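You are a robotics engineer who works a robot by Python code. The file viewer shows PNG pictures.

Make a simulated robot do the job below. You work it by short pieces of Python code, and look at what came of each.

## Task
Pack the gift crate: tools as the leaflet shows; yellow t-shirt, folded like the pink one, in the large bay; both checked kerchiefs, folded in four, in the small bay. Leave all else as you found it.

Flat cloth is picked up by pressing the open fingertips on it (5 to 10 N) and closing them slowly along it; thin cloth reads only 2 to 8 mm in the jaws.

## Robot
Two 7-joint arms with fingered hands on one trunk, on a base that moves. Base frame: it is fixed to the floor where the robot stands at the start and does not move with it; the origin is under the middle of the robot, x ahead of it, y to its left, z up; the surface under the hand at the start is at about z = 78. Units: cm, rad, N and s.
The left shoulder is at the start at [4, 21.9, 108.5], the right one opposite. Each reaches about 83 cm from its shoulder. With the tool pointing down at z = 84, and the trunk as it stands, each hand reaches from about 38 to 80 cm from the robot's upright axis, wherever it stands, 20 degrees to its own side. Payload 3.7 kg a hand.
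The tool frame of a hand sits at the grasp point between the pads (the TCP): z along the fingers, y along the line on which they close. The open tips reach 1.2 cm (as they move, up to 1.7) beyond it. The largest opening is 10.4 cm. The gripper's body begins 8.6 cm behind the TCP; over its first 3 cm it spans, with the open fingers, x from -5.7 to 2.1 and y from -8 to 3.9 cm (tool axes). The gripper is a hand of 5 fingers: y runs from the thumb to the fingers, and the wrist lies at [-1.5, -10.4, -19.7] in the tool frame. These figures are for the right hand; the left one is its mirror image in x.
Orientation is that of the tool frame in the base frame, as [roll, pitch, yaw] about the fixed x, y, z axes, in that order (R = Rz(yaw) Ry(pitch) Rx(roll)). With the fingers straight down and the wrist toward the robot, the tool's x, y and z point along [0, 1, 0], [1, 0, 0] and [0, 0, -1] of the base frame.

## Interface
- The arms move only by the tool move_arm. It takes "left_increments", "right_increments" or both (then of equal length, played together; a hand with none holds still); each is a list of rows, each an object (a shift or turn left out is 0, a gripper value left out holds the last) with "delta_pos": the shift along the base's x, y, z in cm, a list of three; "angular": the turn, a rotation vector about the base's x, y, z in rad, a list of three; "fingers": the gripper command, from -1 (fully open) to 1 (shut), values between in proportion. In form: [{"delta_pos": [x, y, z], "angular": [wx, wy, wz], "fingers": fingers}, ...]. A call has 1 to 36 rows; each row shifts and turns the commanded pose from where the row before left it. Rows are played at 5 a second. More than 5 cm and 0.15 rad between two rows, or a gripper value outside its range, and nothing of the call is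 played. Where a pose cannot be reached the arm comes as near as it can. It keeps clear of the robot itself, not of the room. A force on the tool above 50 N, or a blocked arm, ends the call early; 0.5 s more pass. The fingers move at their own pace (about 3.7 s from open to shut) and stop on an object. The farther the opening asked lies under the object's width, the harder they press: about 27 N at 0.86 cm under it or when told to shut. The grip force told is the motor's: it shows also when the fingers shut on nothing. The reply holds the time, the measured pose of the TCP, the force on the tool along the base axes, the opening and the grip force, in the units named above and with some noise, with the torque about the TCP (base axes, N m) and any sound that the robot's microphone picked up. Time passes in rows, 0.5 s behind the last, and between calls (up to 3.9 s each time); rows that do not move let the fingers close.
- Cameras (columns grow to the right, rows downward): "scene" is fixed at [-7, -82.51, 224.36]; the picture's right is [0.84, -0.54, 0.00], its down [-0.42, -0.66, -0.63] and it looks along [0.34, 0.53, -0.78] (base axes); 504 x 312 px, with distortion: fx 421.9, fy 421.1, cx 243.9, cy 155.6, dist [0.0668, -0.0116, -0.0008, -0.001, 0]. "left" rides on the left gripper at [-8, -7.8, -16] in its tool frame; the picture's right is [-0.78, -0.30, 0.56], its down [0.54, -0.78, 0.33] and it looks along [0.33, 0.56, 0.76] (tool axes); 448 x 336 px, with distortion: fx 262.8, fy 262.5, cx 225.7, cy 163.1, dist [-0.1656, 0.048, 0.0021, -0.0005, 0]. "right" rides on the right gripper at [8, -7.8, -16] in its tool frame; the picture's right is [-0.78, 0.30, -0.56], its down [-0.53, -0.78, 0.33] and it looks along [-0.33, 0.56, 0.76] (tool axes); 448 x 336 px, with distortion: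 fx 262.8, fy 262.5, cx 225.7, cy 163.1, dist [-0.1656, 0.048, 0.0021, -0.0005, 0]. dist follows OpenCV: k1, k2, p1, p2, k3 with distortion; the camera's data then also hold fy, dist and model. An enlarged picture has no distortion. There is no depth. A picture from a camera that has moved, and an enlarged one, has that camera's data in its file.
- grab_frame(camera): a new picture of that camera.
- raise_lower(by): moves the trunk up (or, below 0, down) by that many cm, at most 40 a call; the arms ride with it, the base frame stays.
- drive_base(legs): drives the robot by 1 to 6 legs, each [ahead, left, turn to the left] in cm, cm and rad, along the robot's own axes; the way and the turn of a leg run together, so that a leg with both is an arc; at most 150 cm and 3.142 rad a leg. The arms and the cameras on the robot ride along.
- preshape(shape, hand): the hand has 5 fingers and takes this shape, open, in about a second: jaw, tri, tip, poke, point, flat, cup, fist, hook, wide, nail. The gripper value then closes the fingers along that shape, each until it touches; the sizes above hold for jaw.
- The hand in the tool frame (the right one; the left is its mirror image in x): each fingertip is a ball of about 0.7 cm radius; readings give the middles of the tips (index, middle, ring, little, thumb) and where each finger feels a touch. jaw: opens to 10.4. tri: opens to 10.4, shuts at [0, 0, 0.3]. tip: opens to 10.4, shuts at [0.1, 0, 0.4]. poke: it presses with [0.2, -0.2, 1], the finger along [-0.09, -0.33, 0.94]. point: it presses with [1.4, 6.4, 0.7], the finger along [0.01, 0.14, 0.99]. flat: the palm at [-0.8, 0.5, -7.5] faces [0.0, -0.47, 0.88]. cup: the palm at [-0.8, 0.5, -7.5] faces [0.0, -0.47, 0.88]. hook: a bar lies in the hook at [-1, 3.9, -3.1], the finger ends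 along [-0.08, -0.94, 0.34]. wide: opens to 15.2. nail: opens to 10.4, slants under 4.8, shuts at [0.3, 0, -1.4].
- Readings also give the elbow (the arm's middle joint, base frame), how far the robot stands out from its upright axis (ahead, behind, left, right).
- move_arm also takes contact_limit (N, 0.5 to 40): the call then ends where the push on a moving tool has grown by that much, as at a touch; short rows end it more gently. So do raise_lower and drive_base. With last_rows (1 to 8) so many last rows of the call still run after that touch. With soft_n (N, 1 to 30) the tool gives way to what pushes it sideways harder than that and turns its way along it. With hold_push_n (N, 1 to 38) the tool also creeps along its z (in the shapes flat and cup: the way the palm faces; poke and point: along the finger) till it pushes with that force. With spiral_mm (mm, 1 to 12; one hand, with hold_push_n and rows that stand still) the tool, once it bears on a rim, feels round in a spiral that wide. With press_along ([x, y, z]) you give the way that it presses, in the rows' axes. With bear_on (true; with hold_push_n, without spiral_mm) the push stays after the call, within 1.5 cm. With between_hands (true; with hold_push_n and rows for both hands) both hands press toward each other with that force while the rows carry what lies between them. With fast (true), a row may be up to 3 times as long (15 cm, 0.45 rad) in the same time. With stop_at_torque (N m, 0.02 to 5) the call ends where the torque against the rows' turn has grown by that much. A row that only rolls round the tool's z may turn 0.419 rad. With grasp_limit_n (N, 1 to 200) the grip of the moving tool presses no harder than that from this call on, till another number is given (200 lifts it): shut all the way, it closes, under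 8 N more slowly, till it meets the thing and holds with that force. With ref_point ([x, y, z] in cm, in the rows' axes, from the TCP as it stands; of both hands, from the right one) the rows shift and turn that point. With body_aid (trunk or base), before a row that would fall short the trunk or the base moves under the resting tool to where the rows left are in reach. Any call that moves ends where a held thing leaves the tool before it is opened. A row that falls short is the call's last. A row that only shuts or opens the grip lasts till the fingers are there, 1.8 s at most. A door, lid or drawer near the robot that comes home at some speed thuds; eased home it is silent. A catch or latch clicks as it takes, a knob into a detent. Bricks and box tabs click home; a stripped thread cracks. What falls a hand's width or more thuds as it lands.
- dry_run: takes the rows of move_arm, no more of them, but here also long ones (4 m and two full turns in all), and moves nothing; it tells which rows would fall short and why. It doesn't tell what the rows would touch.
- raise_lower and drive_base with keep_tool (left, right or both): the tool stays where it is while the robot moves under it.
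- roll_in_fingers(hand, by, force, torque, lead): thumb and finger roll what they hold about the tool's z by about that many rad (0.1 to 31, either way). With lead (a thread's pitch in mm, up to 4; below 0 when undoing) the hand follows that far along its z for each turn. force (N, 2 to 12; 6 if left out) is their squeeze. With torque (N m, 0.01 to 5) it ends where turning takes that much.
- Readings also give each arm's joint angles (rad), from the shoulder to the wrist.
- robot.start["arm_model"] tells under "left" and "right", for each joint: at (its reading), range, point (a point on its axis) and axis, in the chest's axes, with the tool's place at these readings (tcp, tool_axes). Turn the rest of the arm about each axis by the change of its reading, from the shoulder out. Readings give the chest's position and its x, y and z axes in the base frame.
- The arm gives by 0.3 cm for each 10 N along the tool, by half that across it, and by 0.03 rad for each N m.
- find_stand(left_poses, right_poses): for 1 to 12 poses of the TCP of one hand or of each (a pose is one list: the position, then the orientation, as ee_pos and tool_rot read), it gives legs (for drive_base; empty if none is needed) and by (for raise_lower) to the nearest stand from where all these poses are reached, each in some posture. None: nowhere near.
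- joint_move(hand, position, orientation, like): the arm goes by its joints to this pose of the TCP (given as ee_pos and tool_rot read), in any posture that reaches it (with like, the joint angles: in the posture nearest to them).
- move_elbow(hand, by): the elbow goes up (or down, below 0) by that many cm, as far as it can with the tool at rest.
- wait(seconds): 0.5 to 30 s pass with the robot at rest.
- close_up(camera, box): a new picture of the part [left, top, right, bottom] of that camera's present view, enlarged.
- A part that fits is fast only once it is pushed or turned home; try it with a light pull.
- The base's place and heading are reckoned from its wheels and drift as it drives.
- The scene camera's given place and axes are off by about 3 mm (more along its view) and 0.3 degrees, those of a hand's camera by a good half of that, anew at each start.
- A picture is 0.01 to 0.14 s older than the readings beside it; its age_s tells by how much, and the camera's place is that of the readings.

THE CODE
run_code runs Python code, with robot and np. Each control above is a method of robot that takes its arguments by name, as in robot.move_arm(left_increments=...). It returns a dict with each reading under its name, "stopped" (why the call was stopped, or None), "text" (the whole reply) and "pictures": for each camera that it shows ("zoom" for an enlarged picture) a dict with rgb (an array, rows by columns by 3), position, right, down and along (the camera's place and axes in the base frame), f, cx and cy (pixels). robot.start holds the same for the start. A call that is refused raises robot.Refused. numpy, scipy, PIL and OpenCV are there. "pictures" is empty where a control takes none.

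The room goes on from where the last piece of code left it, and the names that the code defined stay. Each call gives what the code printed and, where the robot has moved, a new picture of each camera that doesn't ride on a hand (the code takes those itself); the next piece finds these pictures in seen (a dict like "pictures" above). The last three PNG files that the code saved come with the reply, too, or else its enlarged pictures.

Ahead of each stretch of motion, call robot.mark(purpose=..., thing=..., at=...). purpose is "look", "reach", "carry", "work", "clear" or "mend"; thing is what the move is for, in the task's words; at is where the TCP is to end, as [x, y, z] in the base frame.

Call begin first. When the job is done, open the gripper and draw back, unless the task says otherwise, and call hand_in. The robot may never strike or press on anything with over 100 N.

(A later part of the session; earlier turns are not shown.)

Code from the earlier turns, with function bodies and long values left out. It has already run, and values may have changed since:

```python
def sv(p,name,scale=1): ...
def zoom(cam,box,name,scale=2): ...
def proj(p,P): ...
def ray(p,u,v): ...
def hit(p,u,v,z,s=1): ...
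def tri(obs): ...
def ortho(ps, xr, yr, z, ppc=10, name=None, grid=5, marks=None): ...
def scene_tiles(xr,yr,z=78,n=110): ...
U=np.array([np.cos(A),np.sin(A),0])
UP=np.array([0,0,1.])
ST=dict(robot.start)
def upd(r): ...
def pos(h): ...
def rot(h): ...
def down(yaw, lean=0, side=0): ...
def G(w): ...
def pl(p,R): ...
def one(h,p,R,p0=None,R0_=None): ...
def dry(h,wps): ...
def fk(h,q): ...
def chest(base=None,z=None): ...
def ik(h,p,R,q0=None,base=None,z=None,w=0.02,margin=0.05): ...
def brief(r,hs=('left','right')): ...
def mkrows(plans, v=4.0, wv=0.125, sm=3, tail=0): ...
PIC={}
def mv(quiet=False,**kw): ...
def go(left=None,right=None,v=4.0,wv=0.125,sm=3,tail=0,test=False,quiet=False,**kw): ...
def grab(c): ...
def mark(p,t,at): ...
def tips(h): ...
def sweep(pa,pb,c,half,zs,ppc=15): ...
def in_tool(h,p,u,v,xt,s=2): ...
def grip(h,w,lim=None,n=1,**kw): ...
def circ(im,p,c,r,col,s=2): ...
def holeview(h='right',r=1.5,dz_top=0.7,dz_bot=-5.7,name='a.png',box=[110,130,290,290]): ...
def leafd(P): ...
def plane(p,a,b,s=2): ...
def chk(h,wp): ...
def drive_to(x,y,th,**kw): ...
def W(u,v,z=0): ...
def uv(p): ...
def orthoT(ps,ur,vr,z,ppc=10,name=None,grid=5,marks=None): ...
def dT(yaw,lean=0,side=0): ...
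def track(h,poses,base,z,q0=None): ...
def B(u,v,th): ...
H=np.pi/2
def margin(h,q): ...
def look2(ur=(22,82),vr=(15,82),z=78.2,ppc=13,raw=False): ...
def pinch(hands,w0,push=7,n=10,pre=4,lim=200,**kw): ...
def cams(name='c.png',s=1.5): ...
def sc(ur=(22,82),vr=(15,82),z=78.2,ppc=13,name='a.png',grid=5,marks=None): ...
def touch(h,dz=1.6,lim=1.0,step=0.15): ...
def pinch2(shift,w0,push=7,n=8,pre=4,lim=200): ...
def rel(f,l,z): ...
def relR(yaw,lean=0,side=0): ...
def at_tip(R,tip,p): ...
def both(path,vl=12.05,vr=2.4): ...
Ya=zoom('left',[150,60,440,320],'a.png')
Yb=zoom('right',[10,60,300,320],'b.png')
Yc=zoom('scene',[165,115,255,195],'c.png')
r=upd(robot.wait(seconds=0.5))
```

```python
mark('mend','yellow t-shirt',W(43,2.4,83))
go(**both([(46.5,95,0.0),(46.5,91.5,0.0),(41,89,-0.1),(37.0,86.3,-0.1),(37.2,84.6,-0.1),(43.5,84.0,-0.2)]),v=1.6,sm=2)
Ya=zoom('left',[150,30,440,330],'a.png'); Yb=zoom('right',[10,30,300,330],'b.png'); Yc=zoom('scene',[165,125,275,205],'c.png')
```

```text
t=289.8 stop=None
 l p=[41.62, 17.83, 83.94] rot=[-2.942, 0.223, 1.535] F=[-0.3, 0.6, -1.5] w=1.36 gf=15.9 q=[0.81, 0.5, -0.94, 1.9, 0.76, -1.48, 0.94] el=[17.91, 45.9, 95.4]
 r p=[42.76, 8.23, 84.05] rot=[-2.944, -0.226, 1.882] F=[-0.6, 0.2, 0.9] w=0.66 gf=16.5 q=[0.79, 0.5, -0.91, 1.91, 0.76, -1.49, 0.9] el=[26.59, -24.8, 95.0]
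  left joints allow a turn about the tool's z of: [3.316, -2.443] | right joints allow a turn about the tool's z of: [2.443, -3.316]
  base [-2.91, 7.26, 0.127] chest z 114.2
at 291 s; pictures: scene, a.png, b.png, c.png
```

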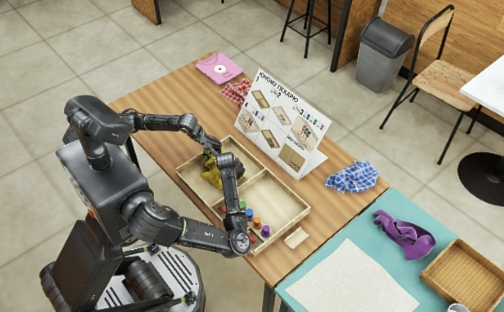

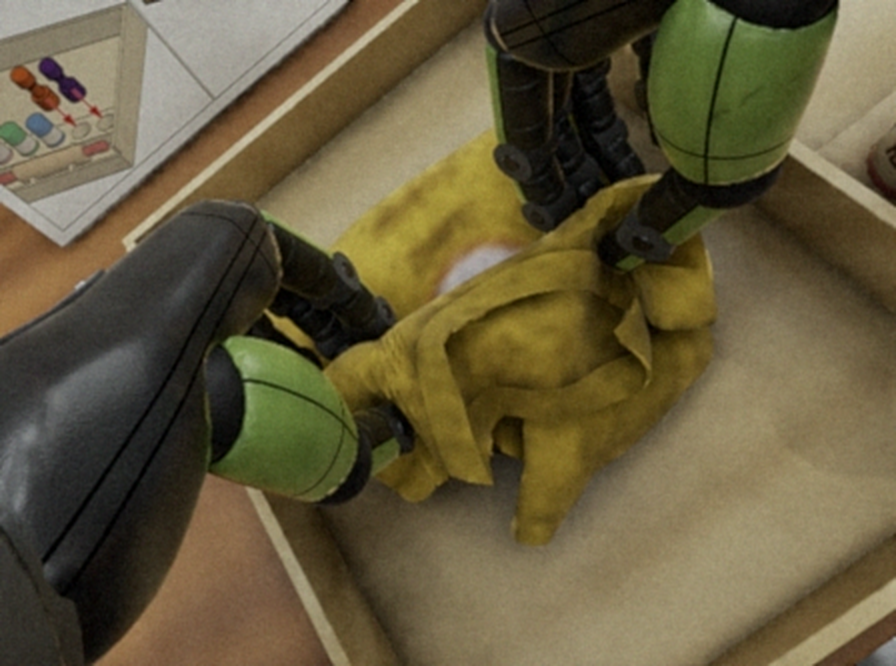

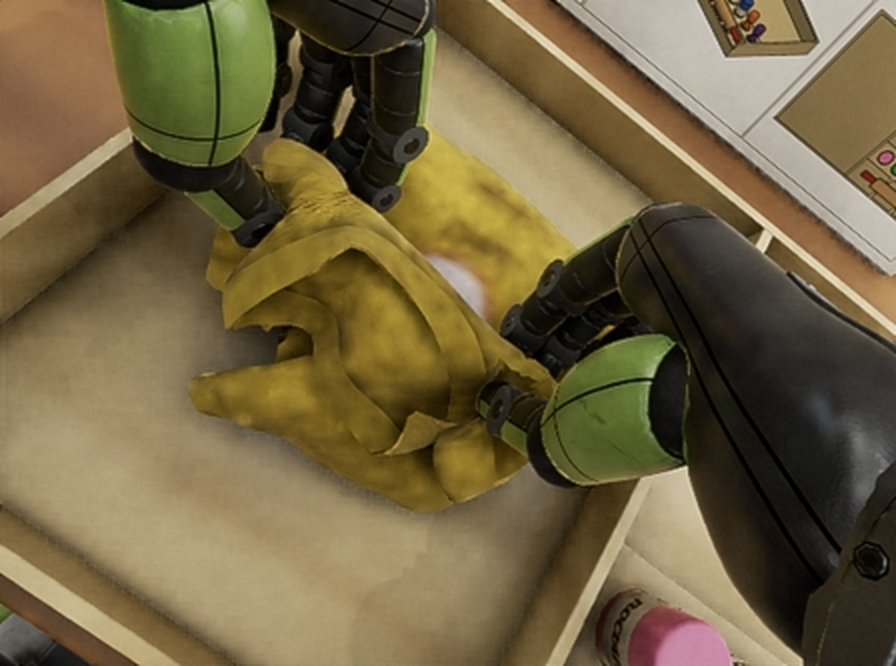

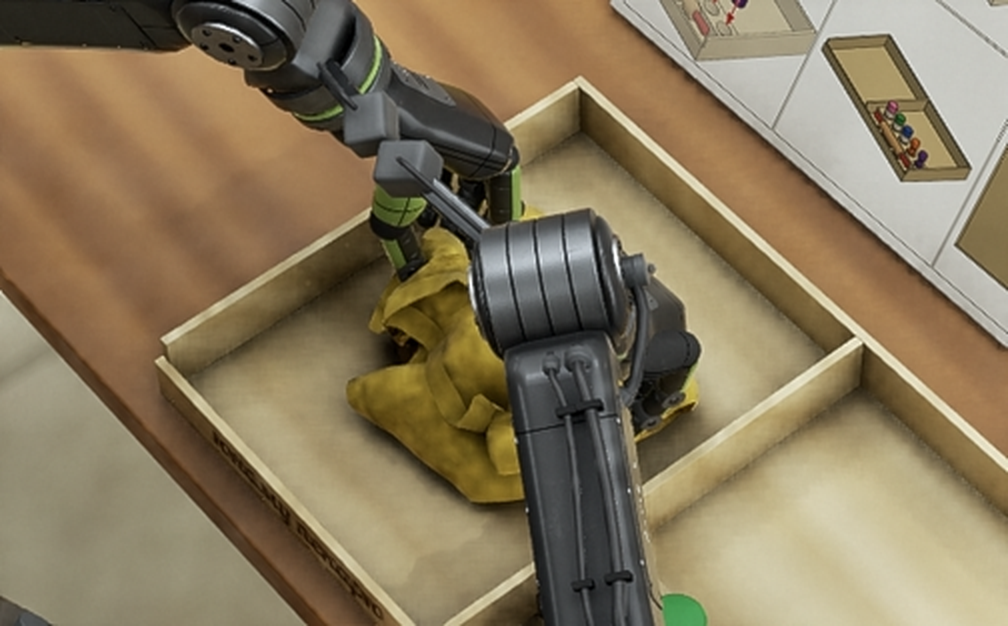

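```python
mark('carry','yellow t-shirt',W(42,2.4,81.5))
go(**both([(42.3,81.6,0.03)]),v=1.0,sm=1,quiet=True)
n=10; rows=[{'delta_pos':[0,0,-0.04],'fingers':G(1.5+5.5*(i+1)/n)} for i in range(n)]
mv(left_increments=rows,right_increments=rows)
mark('clear','yellow t-shirt',W(42,0,92))
go(left=[(pos('left')+[0,0,3.5],None,None,1.5),(W(40,19,93),dT(-0.3,0,-0.1))],right=[(pos('right')+[0,0,3.5],None,None,1.5),(W(40,-5,93),dT(0.3,0,0.1))],sm=2)
Ya=zoom('left',[170,30,448,300],'a.png'); Yb=zoom('right',[0,30,280,300],'b.png'); Yc=zoom('scene',[165,125,275,205],'c.png')
```

```text
t=296.4 stop=None
 l p=[40.26, 17.59, 81.26] rot=[3.115, 0.234, 1.483] F=[-1.2, 1.0, 0.8] w=7.1 gf=0.1 q=[0.64, 0.58, -0.98, 2.05, 0.47, -1.28, 1.0] el=[13.3, 47.7, 92.89]
 r p=[41.66, 8.09, 81.31] rot=[3.108, -0.229, 1.933] F=[-0.9, -0.5, 3.9] w=7.14 gf=0.1 q=[0.62, 0.58, -0.95, 2.05, 0.47, -1.27, 0.96] el=[22.51, -27.59, 92.6]
  left joints allow a turn about the tool's z of: [3.84, -1.92] | right joints allow a turn about the tool's z of: [1.92, -3.84]
  base [-2.91, 7.26, 0.127] chest z 114.2
t=298.4 stop=None
 l p=[37.05, 24.23, 92.94] rot=[3.141, 0.098, 1.403] F=[-0.4, 0.5, -0.2] w=7.03 gf=0.1 q=[0.87, 0.76, -0.83, 2.29, 0.83, -1.57, 0.9] el=[14.57, 52.68, 99.91]
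 r p=[40.3, 0.37, 92.88] rot=[-3.138, -0.103, 2.007] F=[0.0, 0.4, 0.3] w=7.03 gf=0.2 q=[0.83, 0.77, -0.78, 2.28, 0.85, -1.56, 0.85] el=[24.8, -32.51, 99.49]
  left joints allow a turn about the tool's z of: [3.84, -1.92] | right joints allow a turn about the tool's z of: [1.92, -3.84]
  base [-2.91, 7.26, 0.127] chest z 114.3
at 298 s; pictures: scene, a.png, b.png, c.png
```

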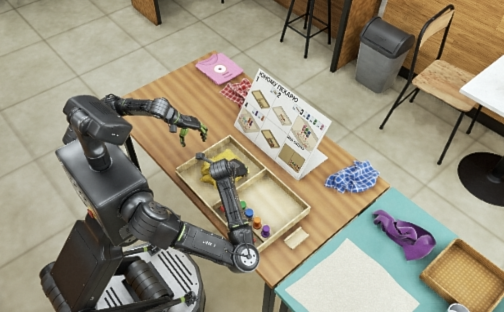

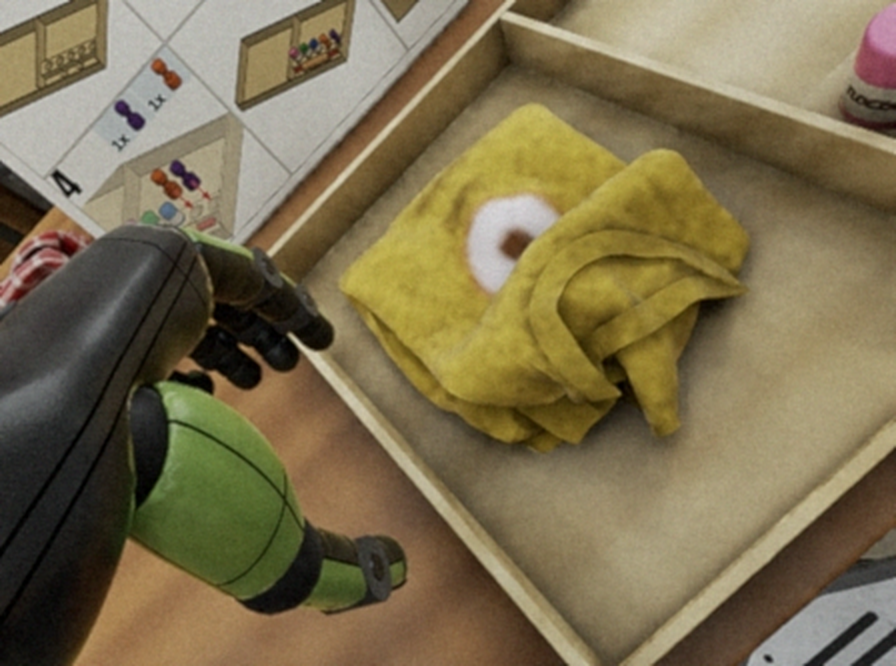

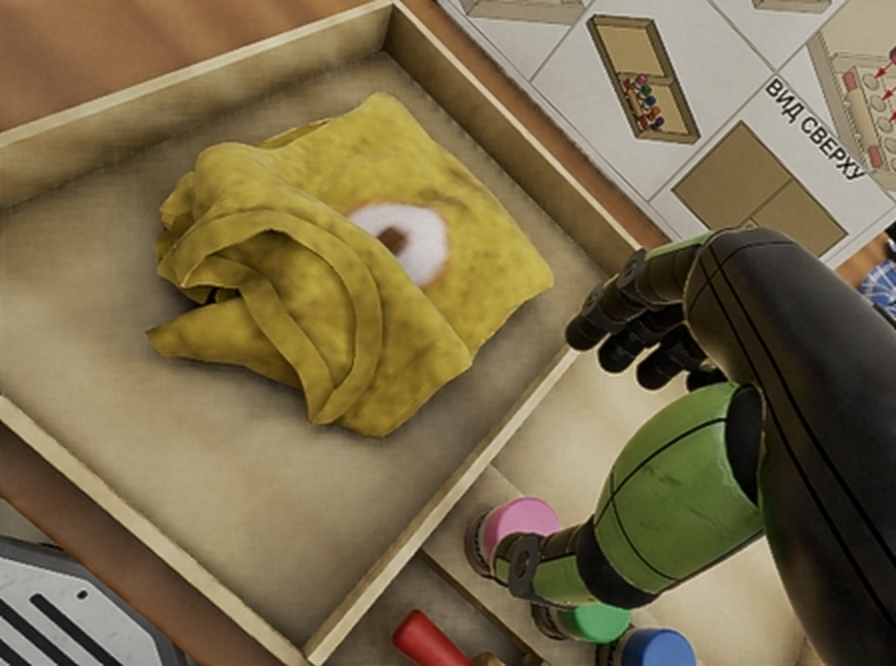

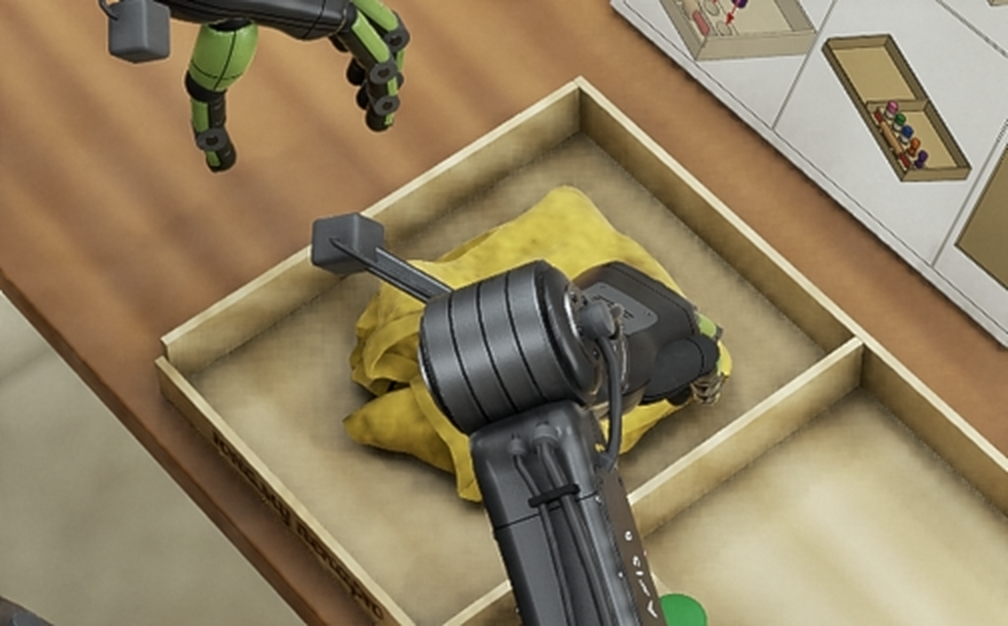

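```python
grab('left');grab('right')
orthoT([PIC['left'],Ya],(28,62),(-7,23),80,24,'a.png',grid=2);orthoT([PIC['right'],Yb],(28,62),(-7,23),80,24,'b.png',grid=2)
for nm,a,b in (('donut',(515,244),(394,241)),('flap corner',(678,432),(146,336)),('collarR',(747,290),(310,425)),('collarL',(620,393),(158,272)),('foldR',(535,104),(552,283)),('foldL',(340,287),(383,93)),('ridgeR',(668,152),(470,365)),('neck',(560,262),(345,240)),('bayfloor corner',(510,60),(0,0))):
    X,res=tri([(Ya,*a,2),(Yb,*b,2)]); print(nm,uv(X),res)
```

```text
donut [46.69  6.79 82.35] [0.26 0.26]
flap corner [34.93  9.47 82.09] [0.39 0.39]
collarR [37.21  2.3  81.05] [0.22 0.22]
collarL [36.69 10.27 84.99] [0.12 0.12]
foldR [52.56 -0.85 82.3 ] [0.24 0.24]
foldL [54.31 15.14 81.34] [0.35 0.35]
ridgeR [43.99 -0.94 83.14] [0.39 0.39]
neck [42.87  7.2  85.34] [0.47 0.47]
bayfloor corner [ 36.43   9.48 100.58] [2.1 2.1]
at 298 s; pictures: a.png, b.png
```

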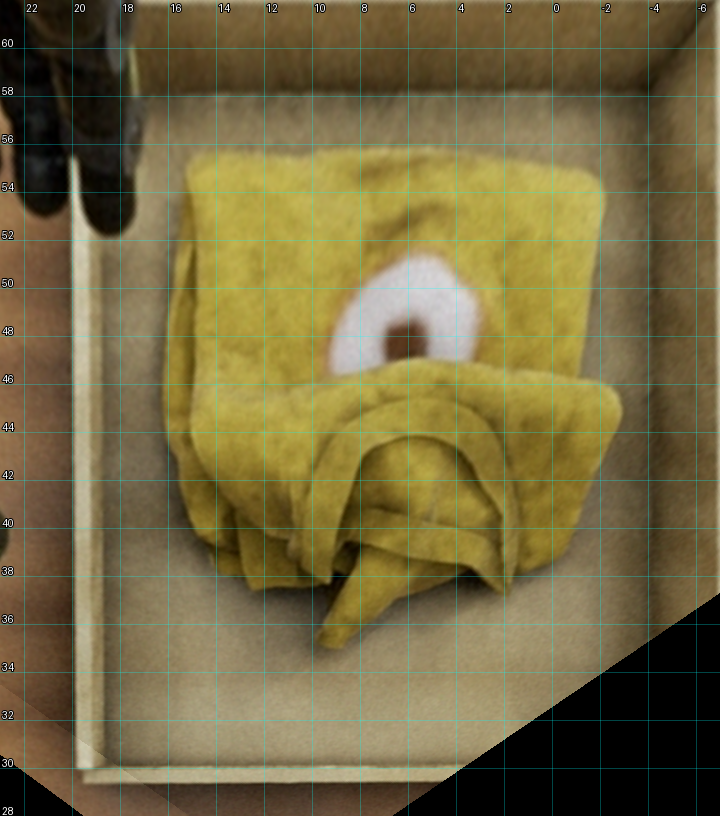

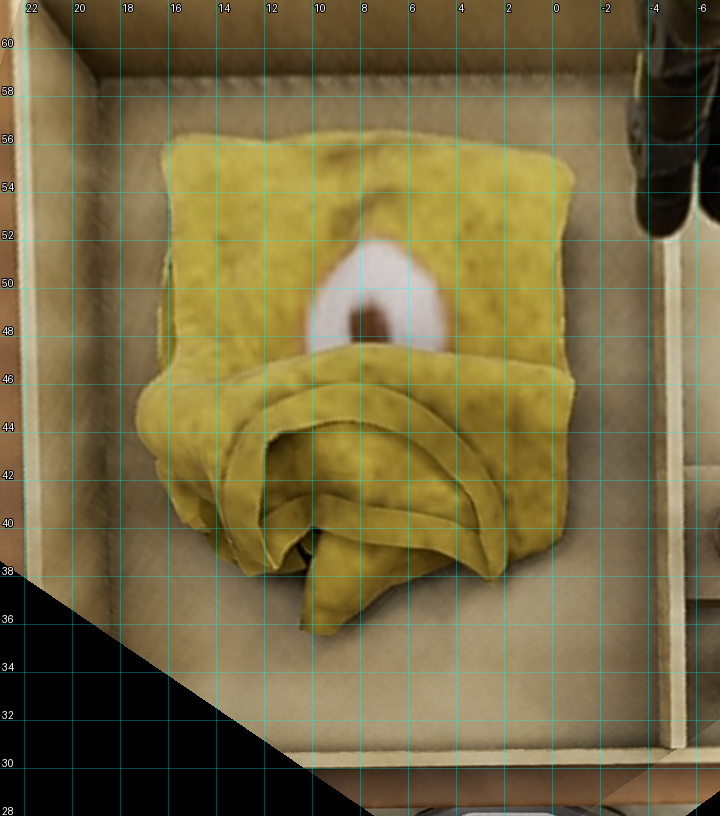

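```python
mark('mend','yellow t-shirt',W(35.5,7,80.5))
PL=dT(-H,0,0); PR=dT(H,0.0,-0.15)
wl=[(W(50,12,91),dT(-1.0),9.0),(W(51.3,6.9,87),PL),(W(51.3,6.9,81.6),PL,None,2)]
wr=[(W(39,2,92),dT(1.0,0,-0.1),9.2),(W(39.9,7.2,88),PR),(W(39.9,7.2,83.6),PR,None,2)]
go(left=wl,right=wr,test=True)
```

```text
16 rows: every row is in reach
left fingertips at the last pose, as now bent (base frame): [[49.9, 9.5, 81.2], [51.6, 9.7, 81.2], [53.3, 9.9, 81.6], [54.7, 10.2, 82.8], [49.4, 18.0, 81.3]]
right fingertips at the last pose, as now bent (base frame): [[37.5, 16.6, 83.1], [39.2, 16.8, 83.4], [40.7, 17.1, 84.0], [41.9, 17.3, 85.5], [39.2, 8.3, 83.3]]
at 298 s; pictures: scene
```

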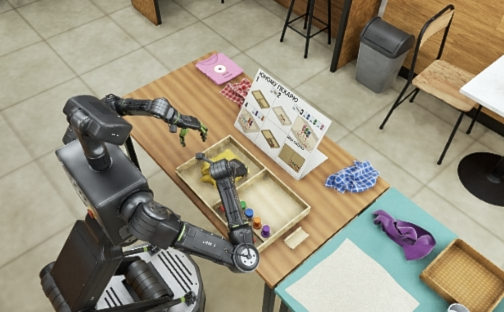

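```python
go(left=wl,right=wr)
z0=[{'delta_pos':[0,0,0]}]
mv(left_increments=z0*5,hold_push_n=6,bear_on=True)
mv(right_increments=[{'delta_pos':[0,0,-0.3]}]*10,contact_limit=2.5)
print(tips('left')[:,2],tips('right')[:,2])
cams('a.png')
```

```text
t=302.2 stop=None
 l p=[49.94, 13.68, 81.64] rot=[3.138, -0.002, 0.134] F=[-0.3, 0.6, 0.4] w=9.06 gf=0.0 q=[1.03, 0.24, -1.0, 1.15, 1.41, -1.27, -0.9] el=[24.51, 39.01, 99.1]
 r p=[38.58, 12.5, 83.55] rot=[-3.141, 0.155, -3.009] F=[0.4, -0.1, 0.1] w=9.28 gf=0.1 q=[0.89, 0.51, -1.08, 1.87, 1.18, -1.18, -0.5] el=[28.11, -24.9, 97.1]
  left joints allow a turn about the tool's z of: [0.698, -1.571] | right joints allow a turn about the tool's z of: [2.094, -2.967]
  base [-2.91, 7.26, 0.127] chest z 114.3
t=303.7 stop=None
 l p=[50.02, 13.68, 81.06] rot=[3.134, -0.003, 0.136] F=[-0.3, 0.6, 3.9] w=9.1 gf=0.0 q=[1.02, 0.24, -1.0, 1.14, 1.41, -1.26, -0.92] el=[24.39, 38.9, 98.9]
  left joints allow a turn about the tool's z of: [0.698, -1.571]
  base [-2.91, 7.26, 0.127] chest z 114.3
t=306.2 stop=stopped in row 10 (right hand): the force on the tool changed by as much as was asked; the commanded pose now lies on the row's line, as far along as the tool got
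 r p=[38.52, 12.55, 81.36] rot=[3.138, 0.155, -3.009] F=[0.1, 0.0, 1.7] w=9.1 gf=0.0 q=[0.85, 0.51, -1.1, 1.84, 1.16, -1.14, -0.53] el=[27.39, -24.92, 96.2]
  right joints allow a turn about the tool's z of: [2.269, -2.967] | stopped in row 10 (right hand): the force on the tool changed by as much as was asked; the commanded pose now lies on the row's line, as far along as the tool got
  base [-2.91, 7.26, 0.127] chest z 114.3
[80.57 80.55 80.91 82.64 80.66] [80.98 81.27 81.78 83.58 81.01]
at 306 s; pictures: scene, a.png
```

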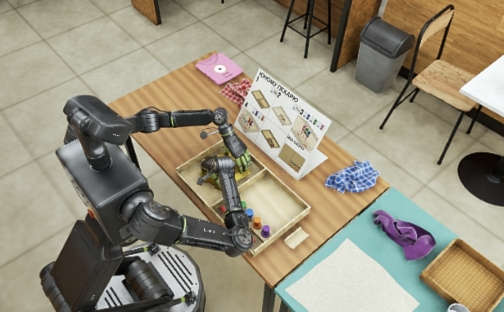

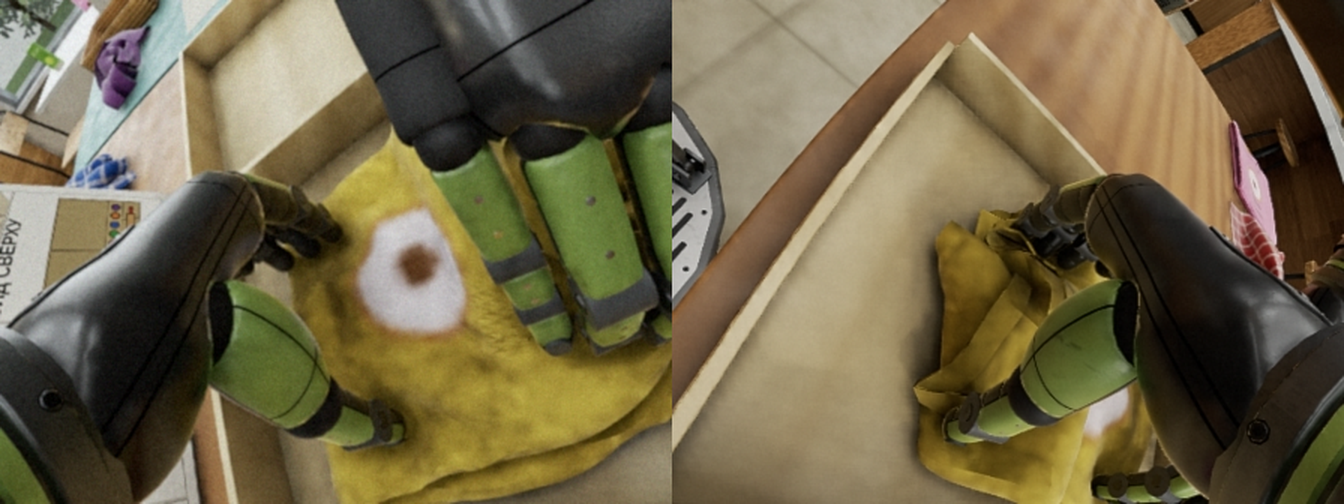

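```python
mv(right_increments=z0*1+[{'delta_pos':list(-U*0.45)}]*10,hold_push_n=3)
print(tips('right')[:,2],ST['left_wrist_force'],uv(pos('right')))
cams('a.png'); Yc=zoom('scene',[165,125,275,205],'c.png')
```

```text
t=309.0 stop=None
 r p=[34.12, 11.88, 80.84] rot=[3.14, 0.157, -3.009] F=[1.1, 0.5, 1.5] w=9.24 gf=0.1 q=[0.78, 0.56, -1.12, 2.0, 1.06, -1.14, -0.42] el=[25.8, -26.5, 95.3]
  right joints allow a turn about the tool's z of: [2.269, -3.316]
  base [-2.91, 7.27, 0.127] chest z 114.3
[80.45 80.57 81.26 83.06 80.5 ] [-1.1, 0.2, 5.7] [35.41  7.18 80.84]
at 309 s; pictures: scene, a.png, c.png
```

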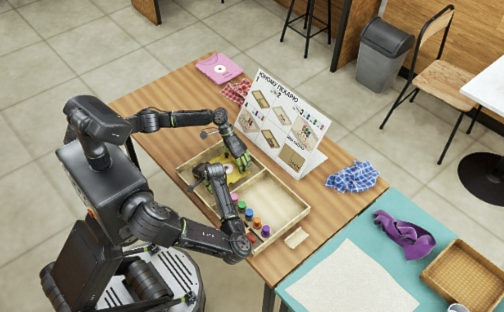

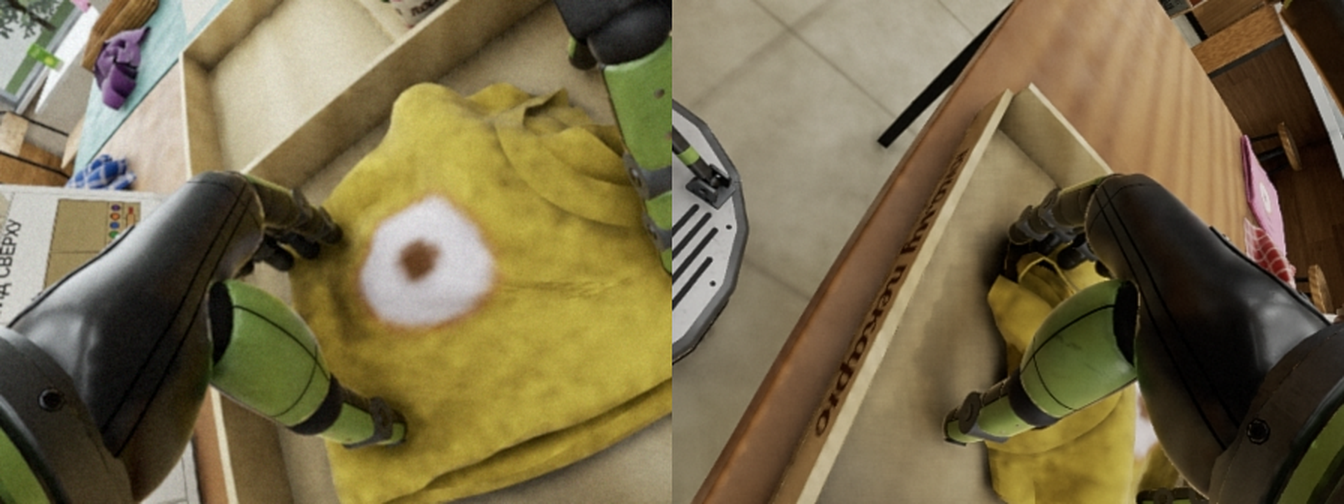

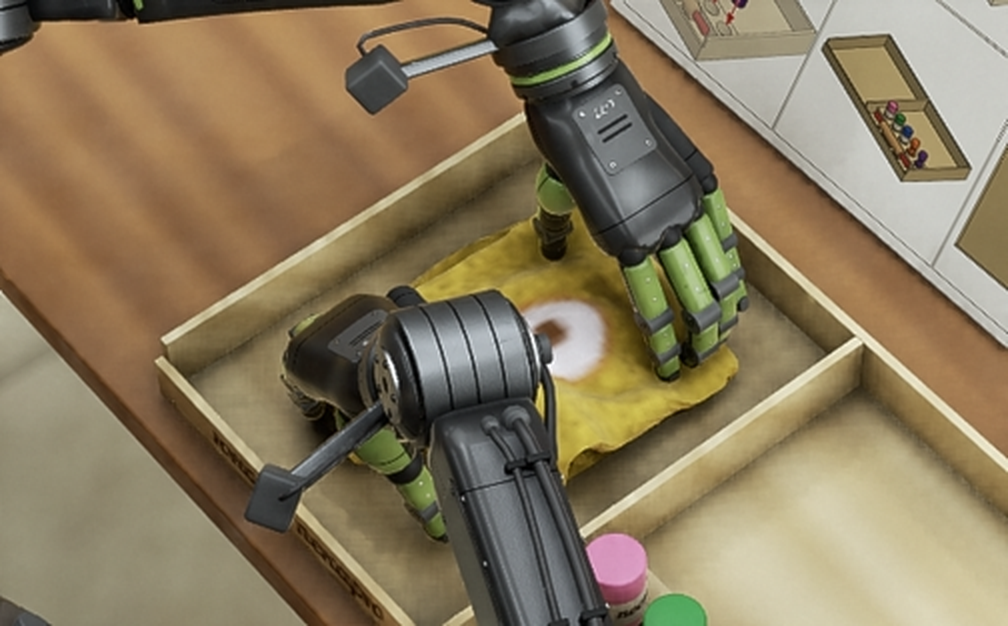

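```python
go(right=[(pos('right')+[0,0,3],None,None,1.5),(W(36.5,1.5,88),dT(0.5,0,0.1),5.0)],sm=2)
Yb=zoom('right',[0,30,300,330],'a.png'); grab('right'); orthoT([PIC['right'],Yb],(28,62),(-7,23),80.3,24,'b.png',grid=2); Ya=zoom('left',[150,20,448,336],'c.png')
```

```text
t=313.0 stop=None
 r p=[36.03, 6.47, 87.88] rot=[-3.141, -0.103, 2.208] F=[-0.2, 0.0, 0.3] w=4.97 gf=0.0 q=[0.69, 0.61, -0.87, 2.29, 0.68, -1.52, 0.74] el=[23.99, -28.2, 94.51]
  right joints allow a turn about the tool's z of: [0.698, -3.84]
  base [-2.91, 7.26, 0.127] chest z 114.3
at 313 s; pictures: scene, a.png, b.png, c.png
```

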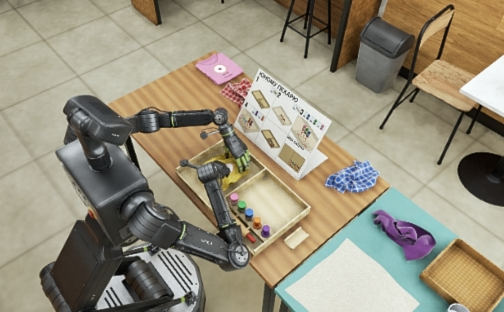

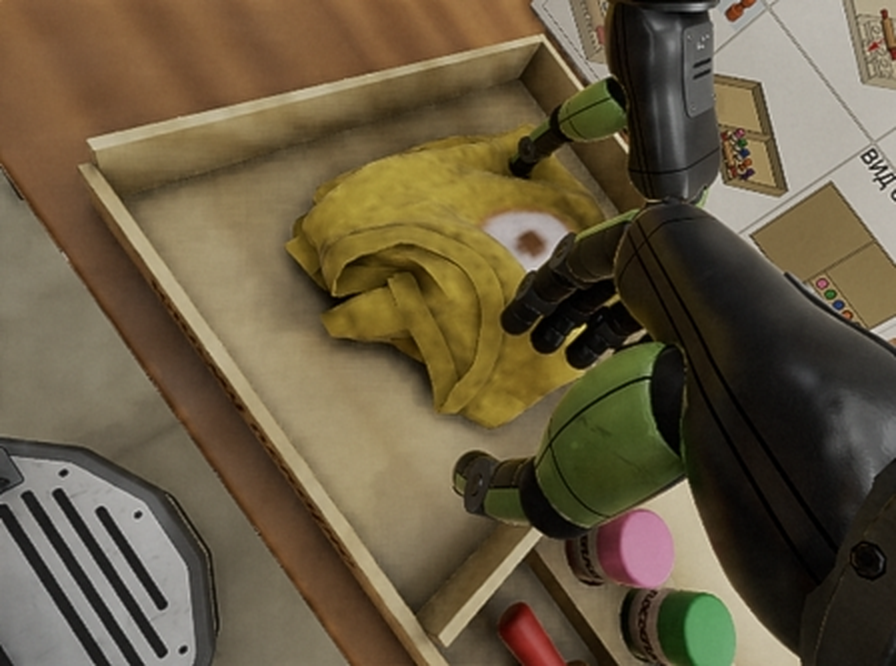

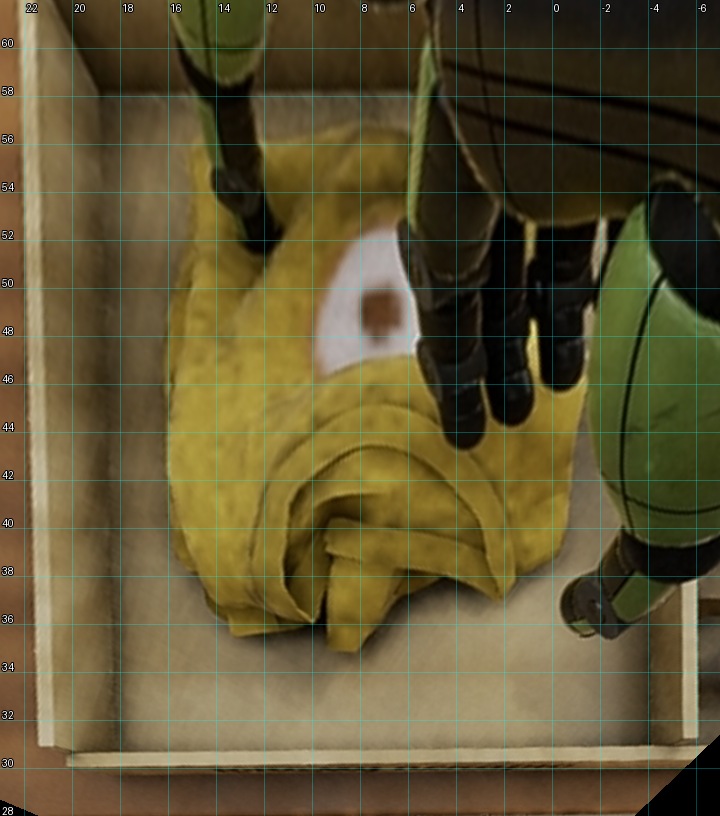

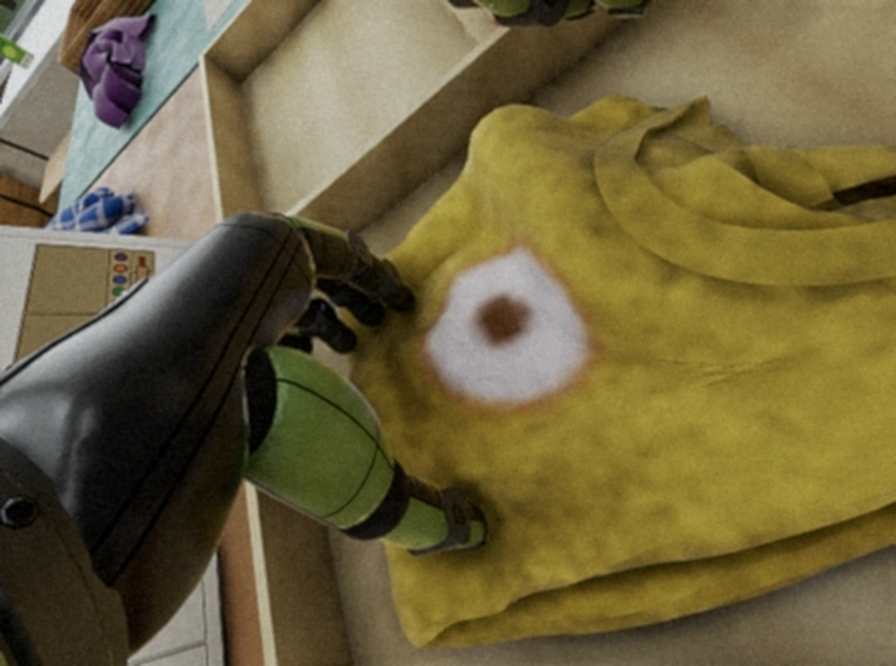

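```python
RD=dT(0.1,-0.22,0.03); f3=[-1.1,2.0,0.42]
go(right=[(at_tip(RD,f3,W(41.3,1.7,85.5)),RD,2.6),(at_tip(RD,f3,W(41.3,1.7,82.3)),RD,None,1.5)],sm=2,quiet=True)
mv(right_increments=[{'delta_pos':[0,0,-0.3]}]*8,contact_limit=3.0); print(tips('right')[:,2])
mv(right_increments=[{'delta_pos':list(-U*0.45-UP*0.04)}]*10,hold_push_n=3.5)
print([uv(t) for t in tips('right')],ST['left_wrist_force'])
Yb=zoom('right',[0,30,300,330],'a.png'); Ya=zoom('left',[150,20,448,336],'c.png')
```

```text
t=317.2 stop=stopped in row 8 (right hand): the force on the tool changed by as much as was asked; the commanded pose now lies on the row's line, as far along as the tool got
 r p=[38.66, 7.88, 81.52] rot=[-2.923, -0.029, 1.796] F=[-0.7, 0.2, 3.3] w=2.62 gf=0.1 q=[0.72, 0.39, -0.98, 2.0, 0.5, -1.75, 1.01] el=[25.52, -21.7, 92.49]
  right joints allow a turn about the tool's z of: [1.92, -3.316] | stopped in row 8 (right hand): the force on the tool changed by as much as was asked; the commanded pose now lies on the row's line, as far along as the tool got
  base [-2.91, 7.26, 0.127] chest z 114.3
[80.81 80.72 80.98 82.13 81.68]
t=320.1 stop=None
 r p=[34.22, 7.29, 81.3] rot=[-2.922, -0.027, 1.797] F=[-0.1, 0.1, 0.9] w=2.55 gf=0.0 q=[0.65, 0.41, -1.02, 2.14, 0.46, -1.82, 1.08] el=[23.89, -22.61, 91.29]
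  right joints allow a turn about the tool's z of: [1.571, -4.189]
  base [-2.91, 7.26, 0.127] chest z 114.3
[array([36.58,  3.44, 80.51]), array([36.79,  1.79, 80.51]), array([37.18,  0.15, 80.77]), array([37.68, -1.4 , 81.92]), array([32.84,  2.41, 81.46])] [-0.5, -0.6, 6.5]
at 320 s; pictures: scene, a.png, c.png
```

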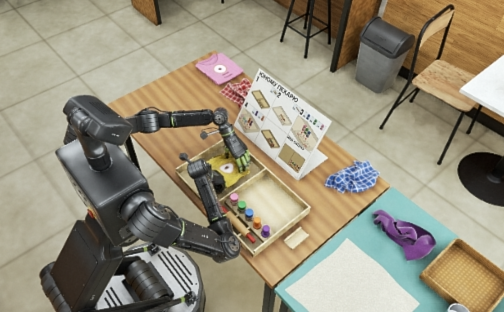

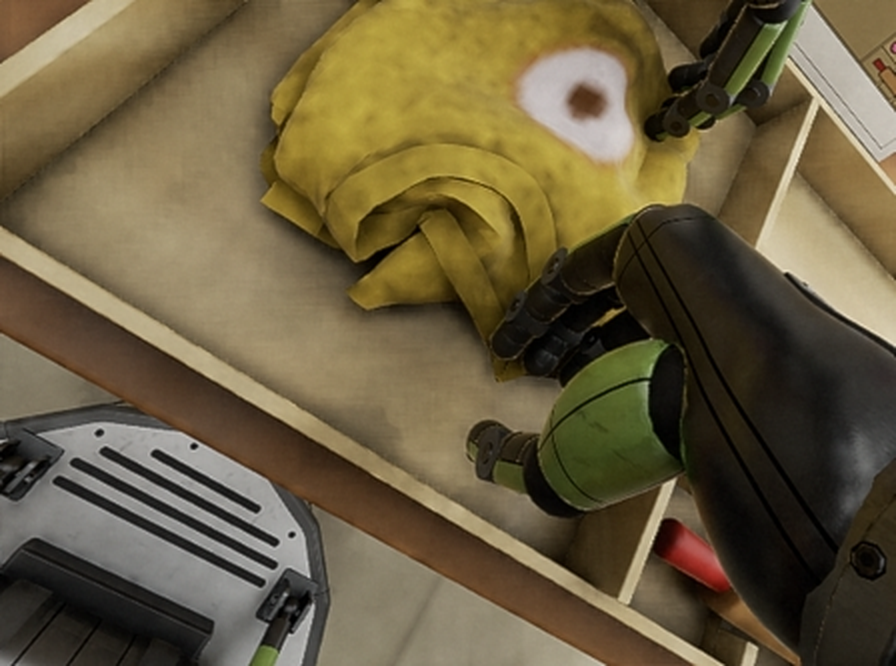

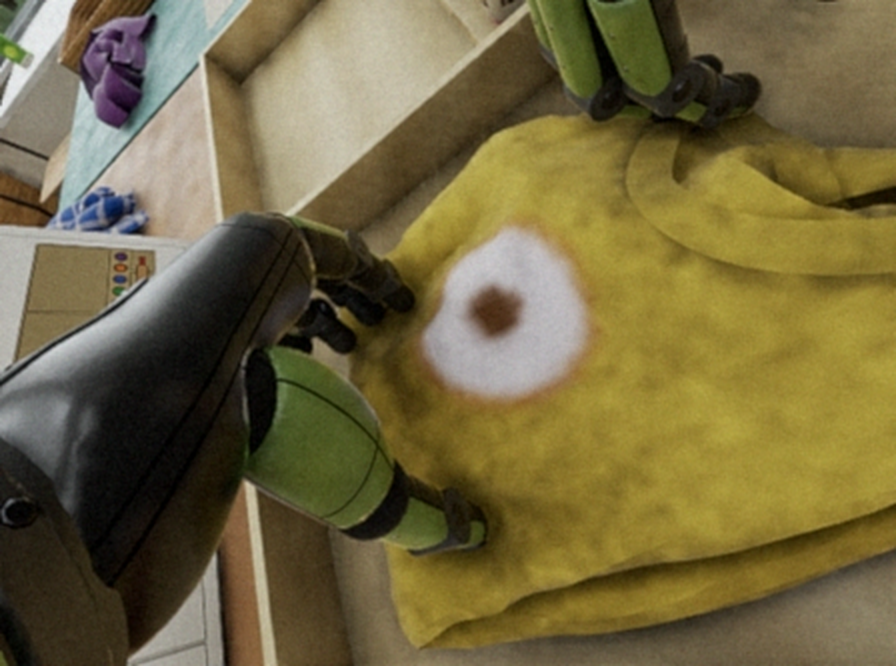

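```python
go(left=[(pos('left')+[0,0,4],None,None,1.5),(W(42,18,92),dT(-0.4,0,-0.1),5.0)],right=[(pos('right')+[0,0,4],None,None,1.5),(W(40,-4,92),dT(0.4,0,0.1),5.0)],sm=2)
Ya=zoom('left',[170,30,448,300],'a.png'); Yb=zoom('right',[0,30,280,300],'b.png'); Yc=zoom('scene',[185,135,265,195],'c.png')
```

```text
t=323.6 stop=None
 l p=[39.09, 23.68, 91.66] rot=[-3.133, 0.102, 1.312] F=[-0.3, 0.1, -0.5] w=4.97 gf=0.0 q=[0.84, 0.72, -0.82, 2.18, 0.86, -1.5, 0.74] el=[15.0, 51.7, 98.9]
 r p=[40.19, 1.45, 92.01] rot=[3.141, -0.107, 2.105] F=[-0.3, 0.0, 0.6] w=4.97 gf=0.0 q=[0.8, 0.75, -0.77, 2.25, 0.87, -1.51, 0.74] el=[24.61, -31.9, 98.51]
  left joints allow a turn about the tool's z of: [3.665, -2.094] | right joints allow a turn about the tool's z of: [2.618, -3.84]
  base [-2.91, 7.26, 0.127] chest z 114.3
at 324 s; pictures: scene, a.png, b.png, c.png
```

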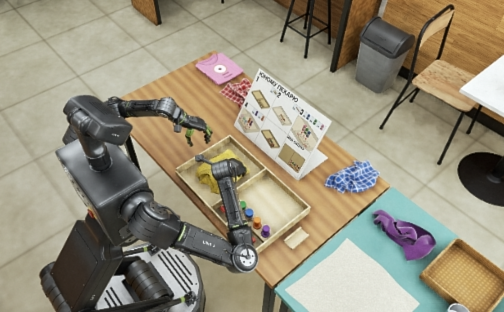

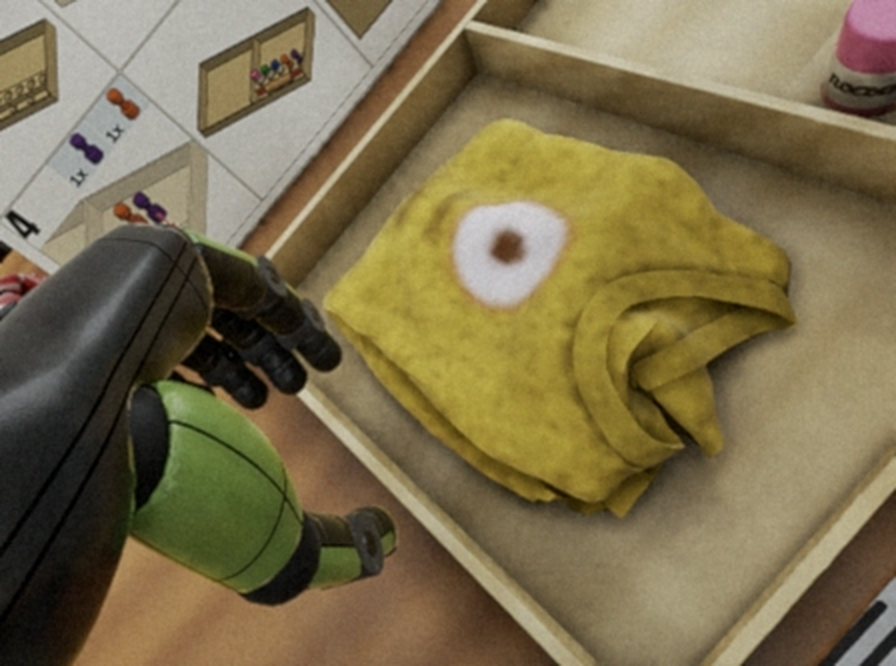

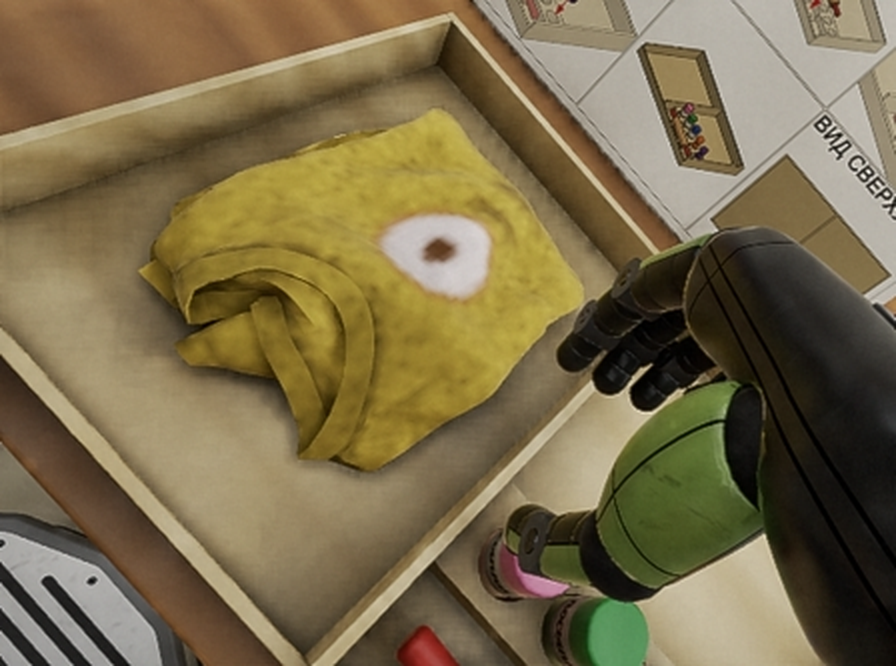

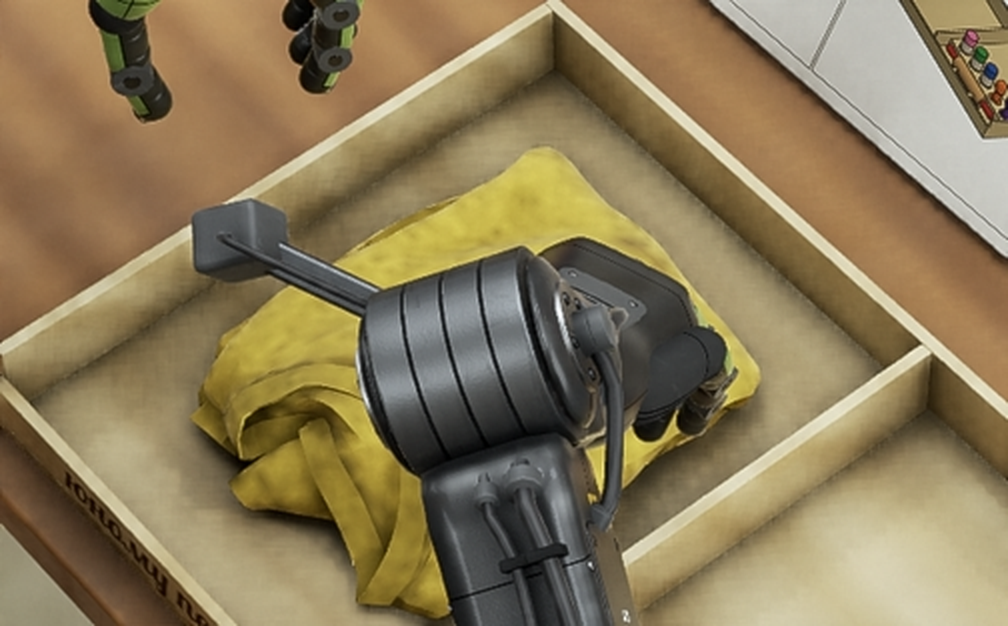

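```python
cams('c.png')
```

```text
at 324 s; pictures: c.png
```

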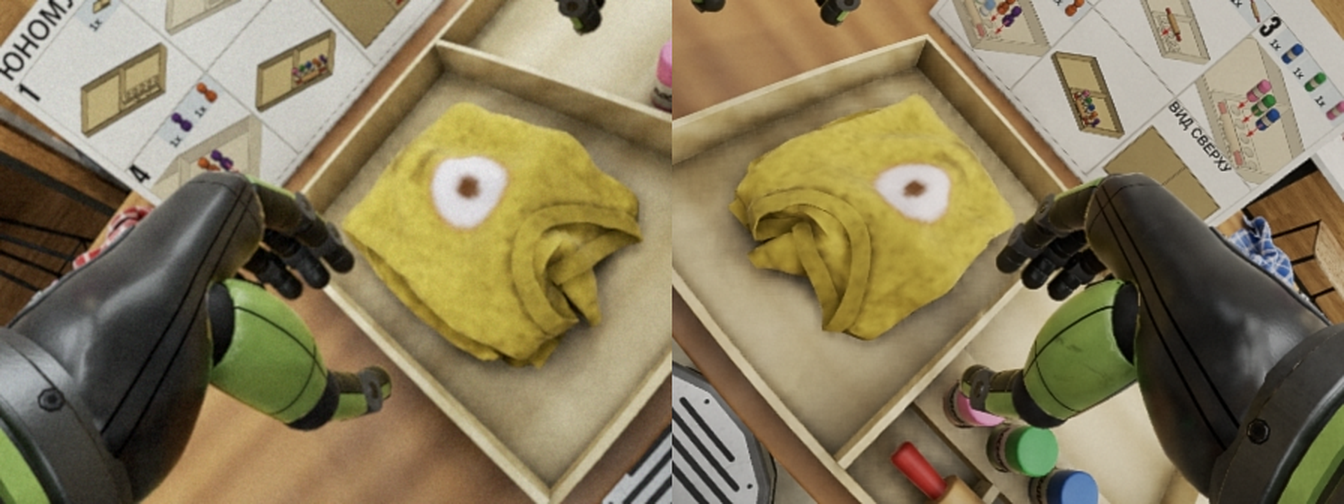

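```python
S=grab('scene'); sv(S,'s.png',3)
pc=proj(S,W(45,8,80)); print(pc)
pc=np.ravel(pc)
Yc=zoom('scene',[int(pc[0]-42),int(pc[1]-30),int(pc[0]+42),int(pc[1]+30)],'z.png')
T=sc((20,100),(-40,82),78.3,9)
```

```text
[[222.56 170.83]]
at 324 s; pictures: s.png, z.png, a.png
```

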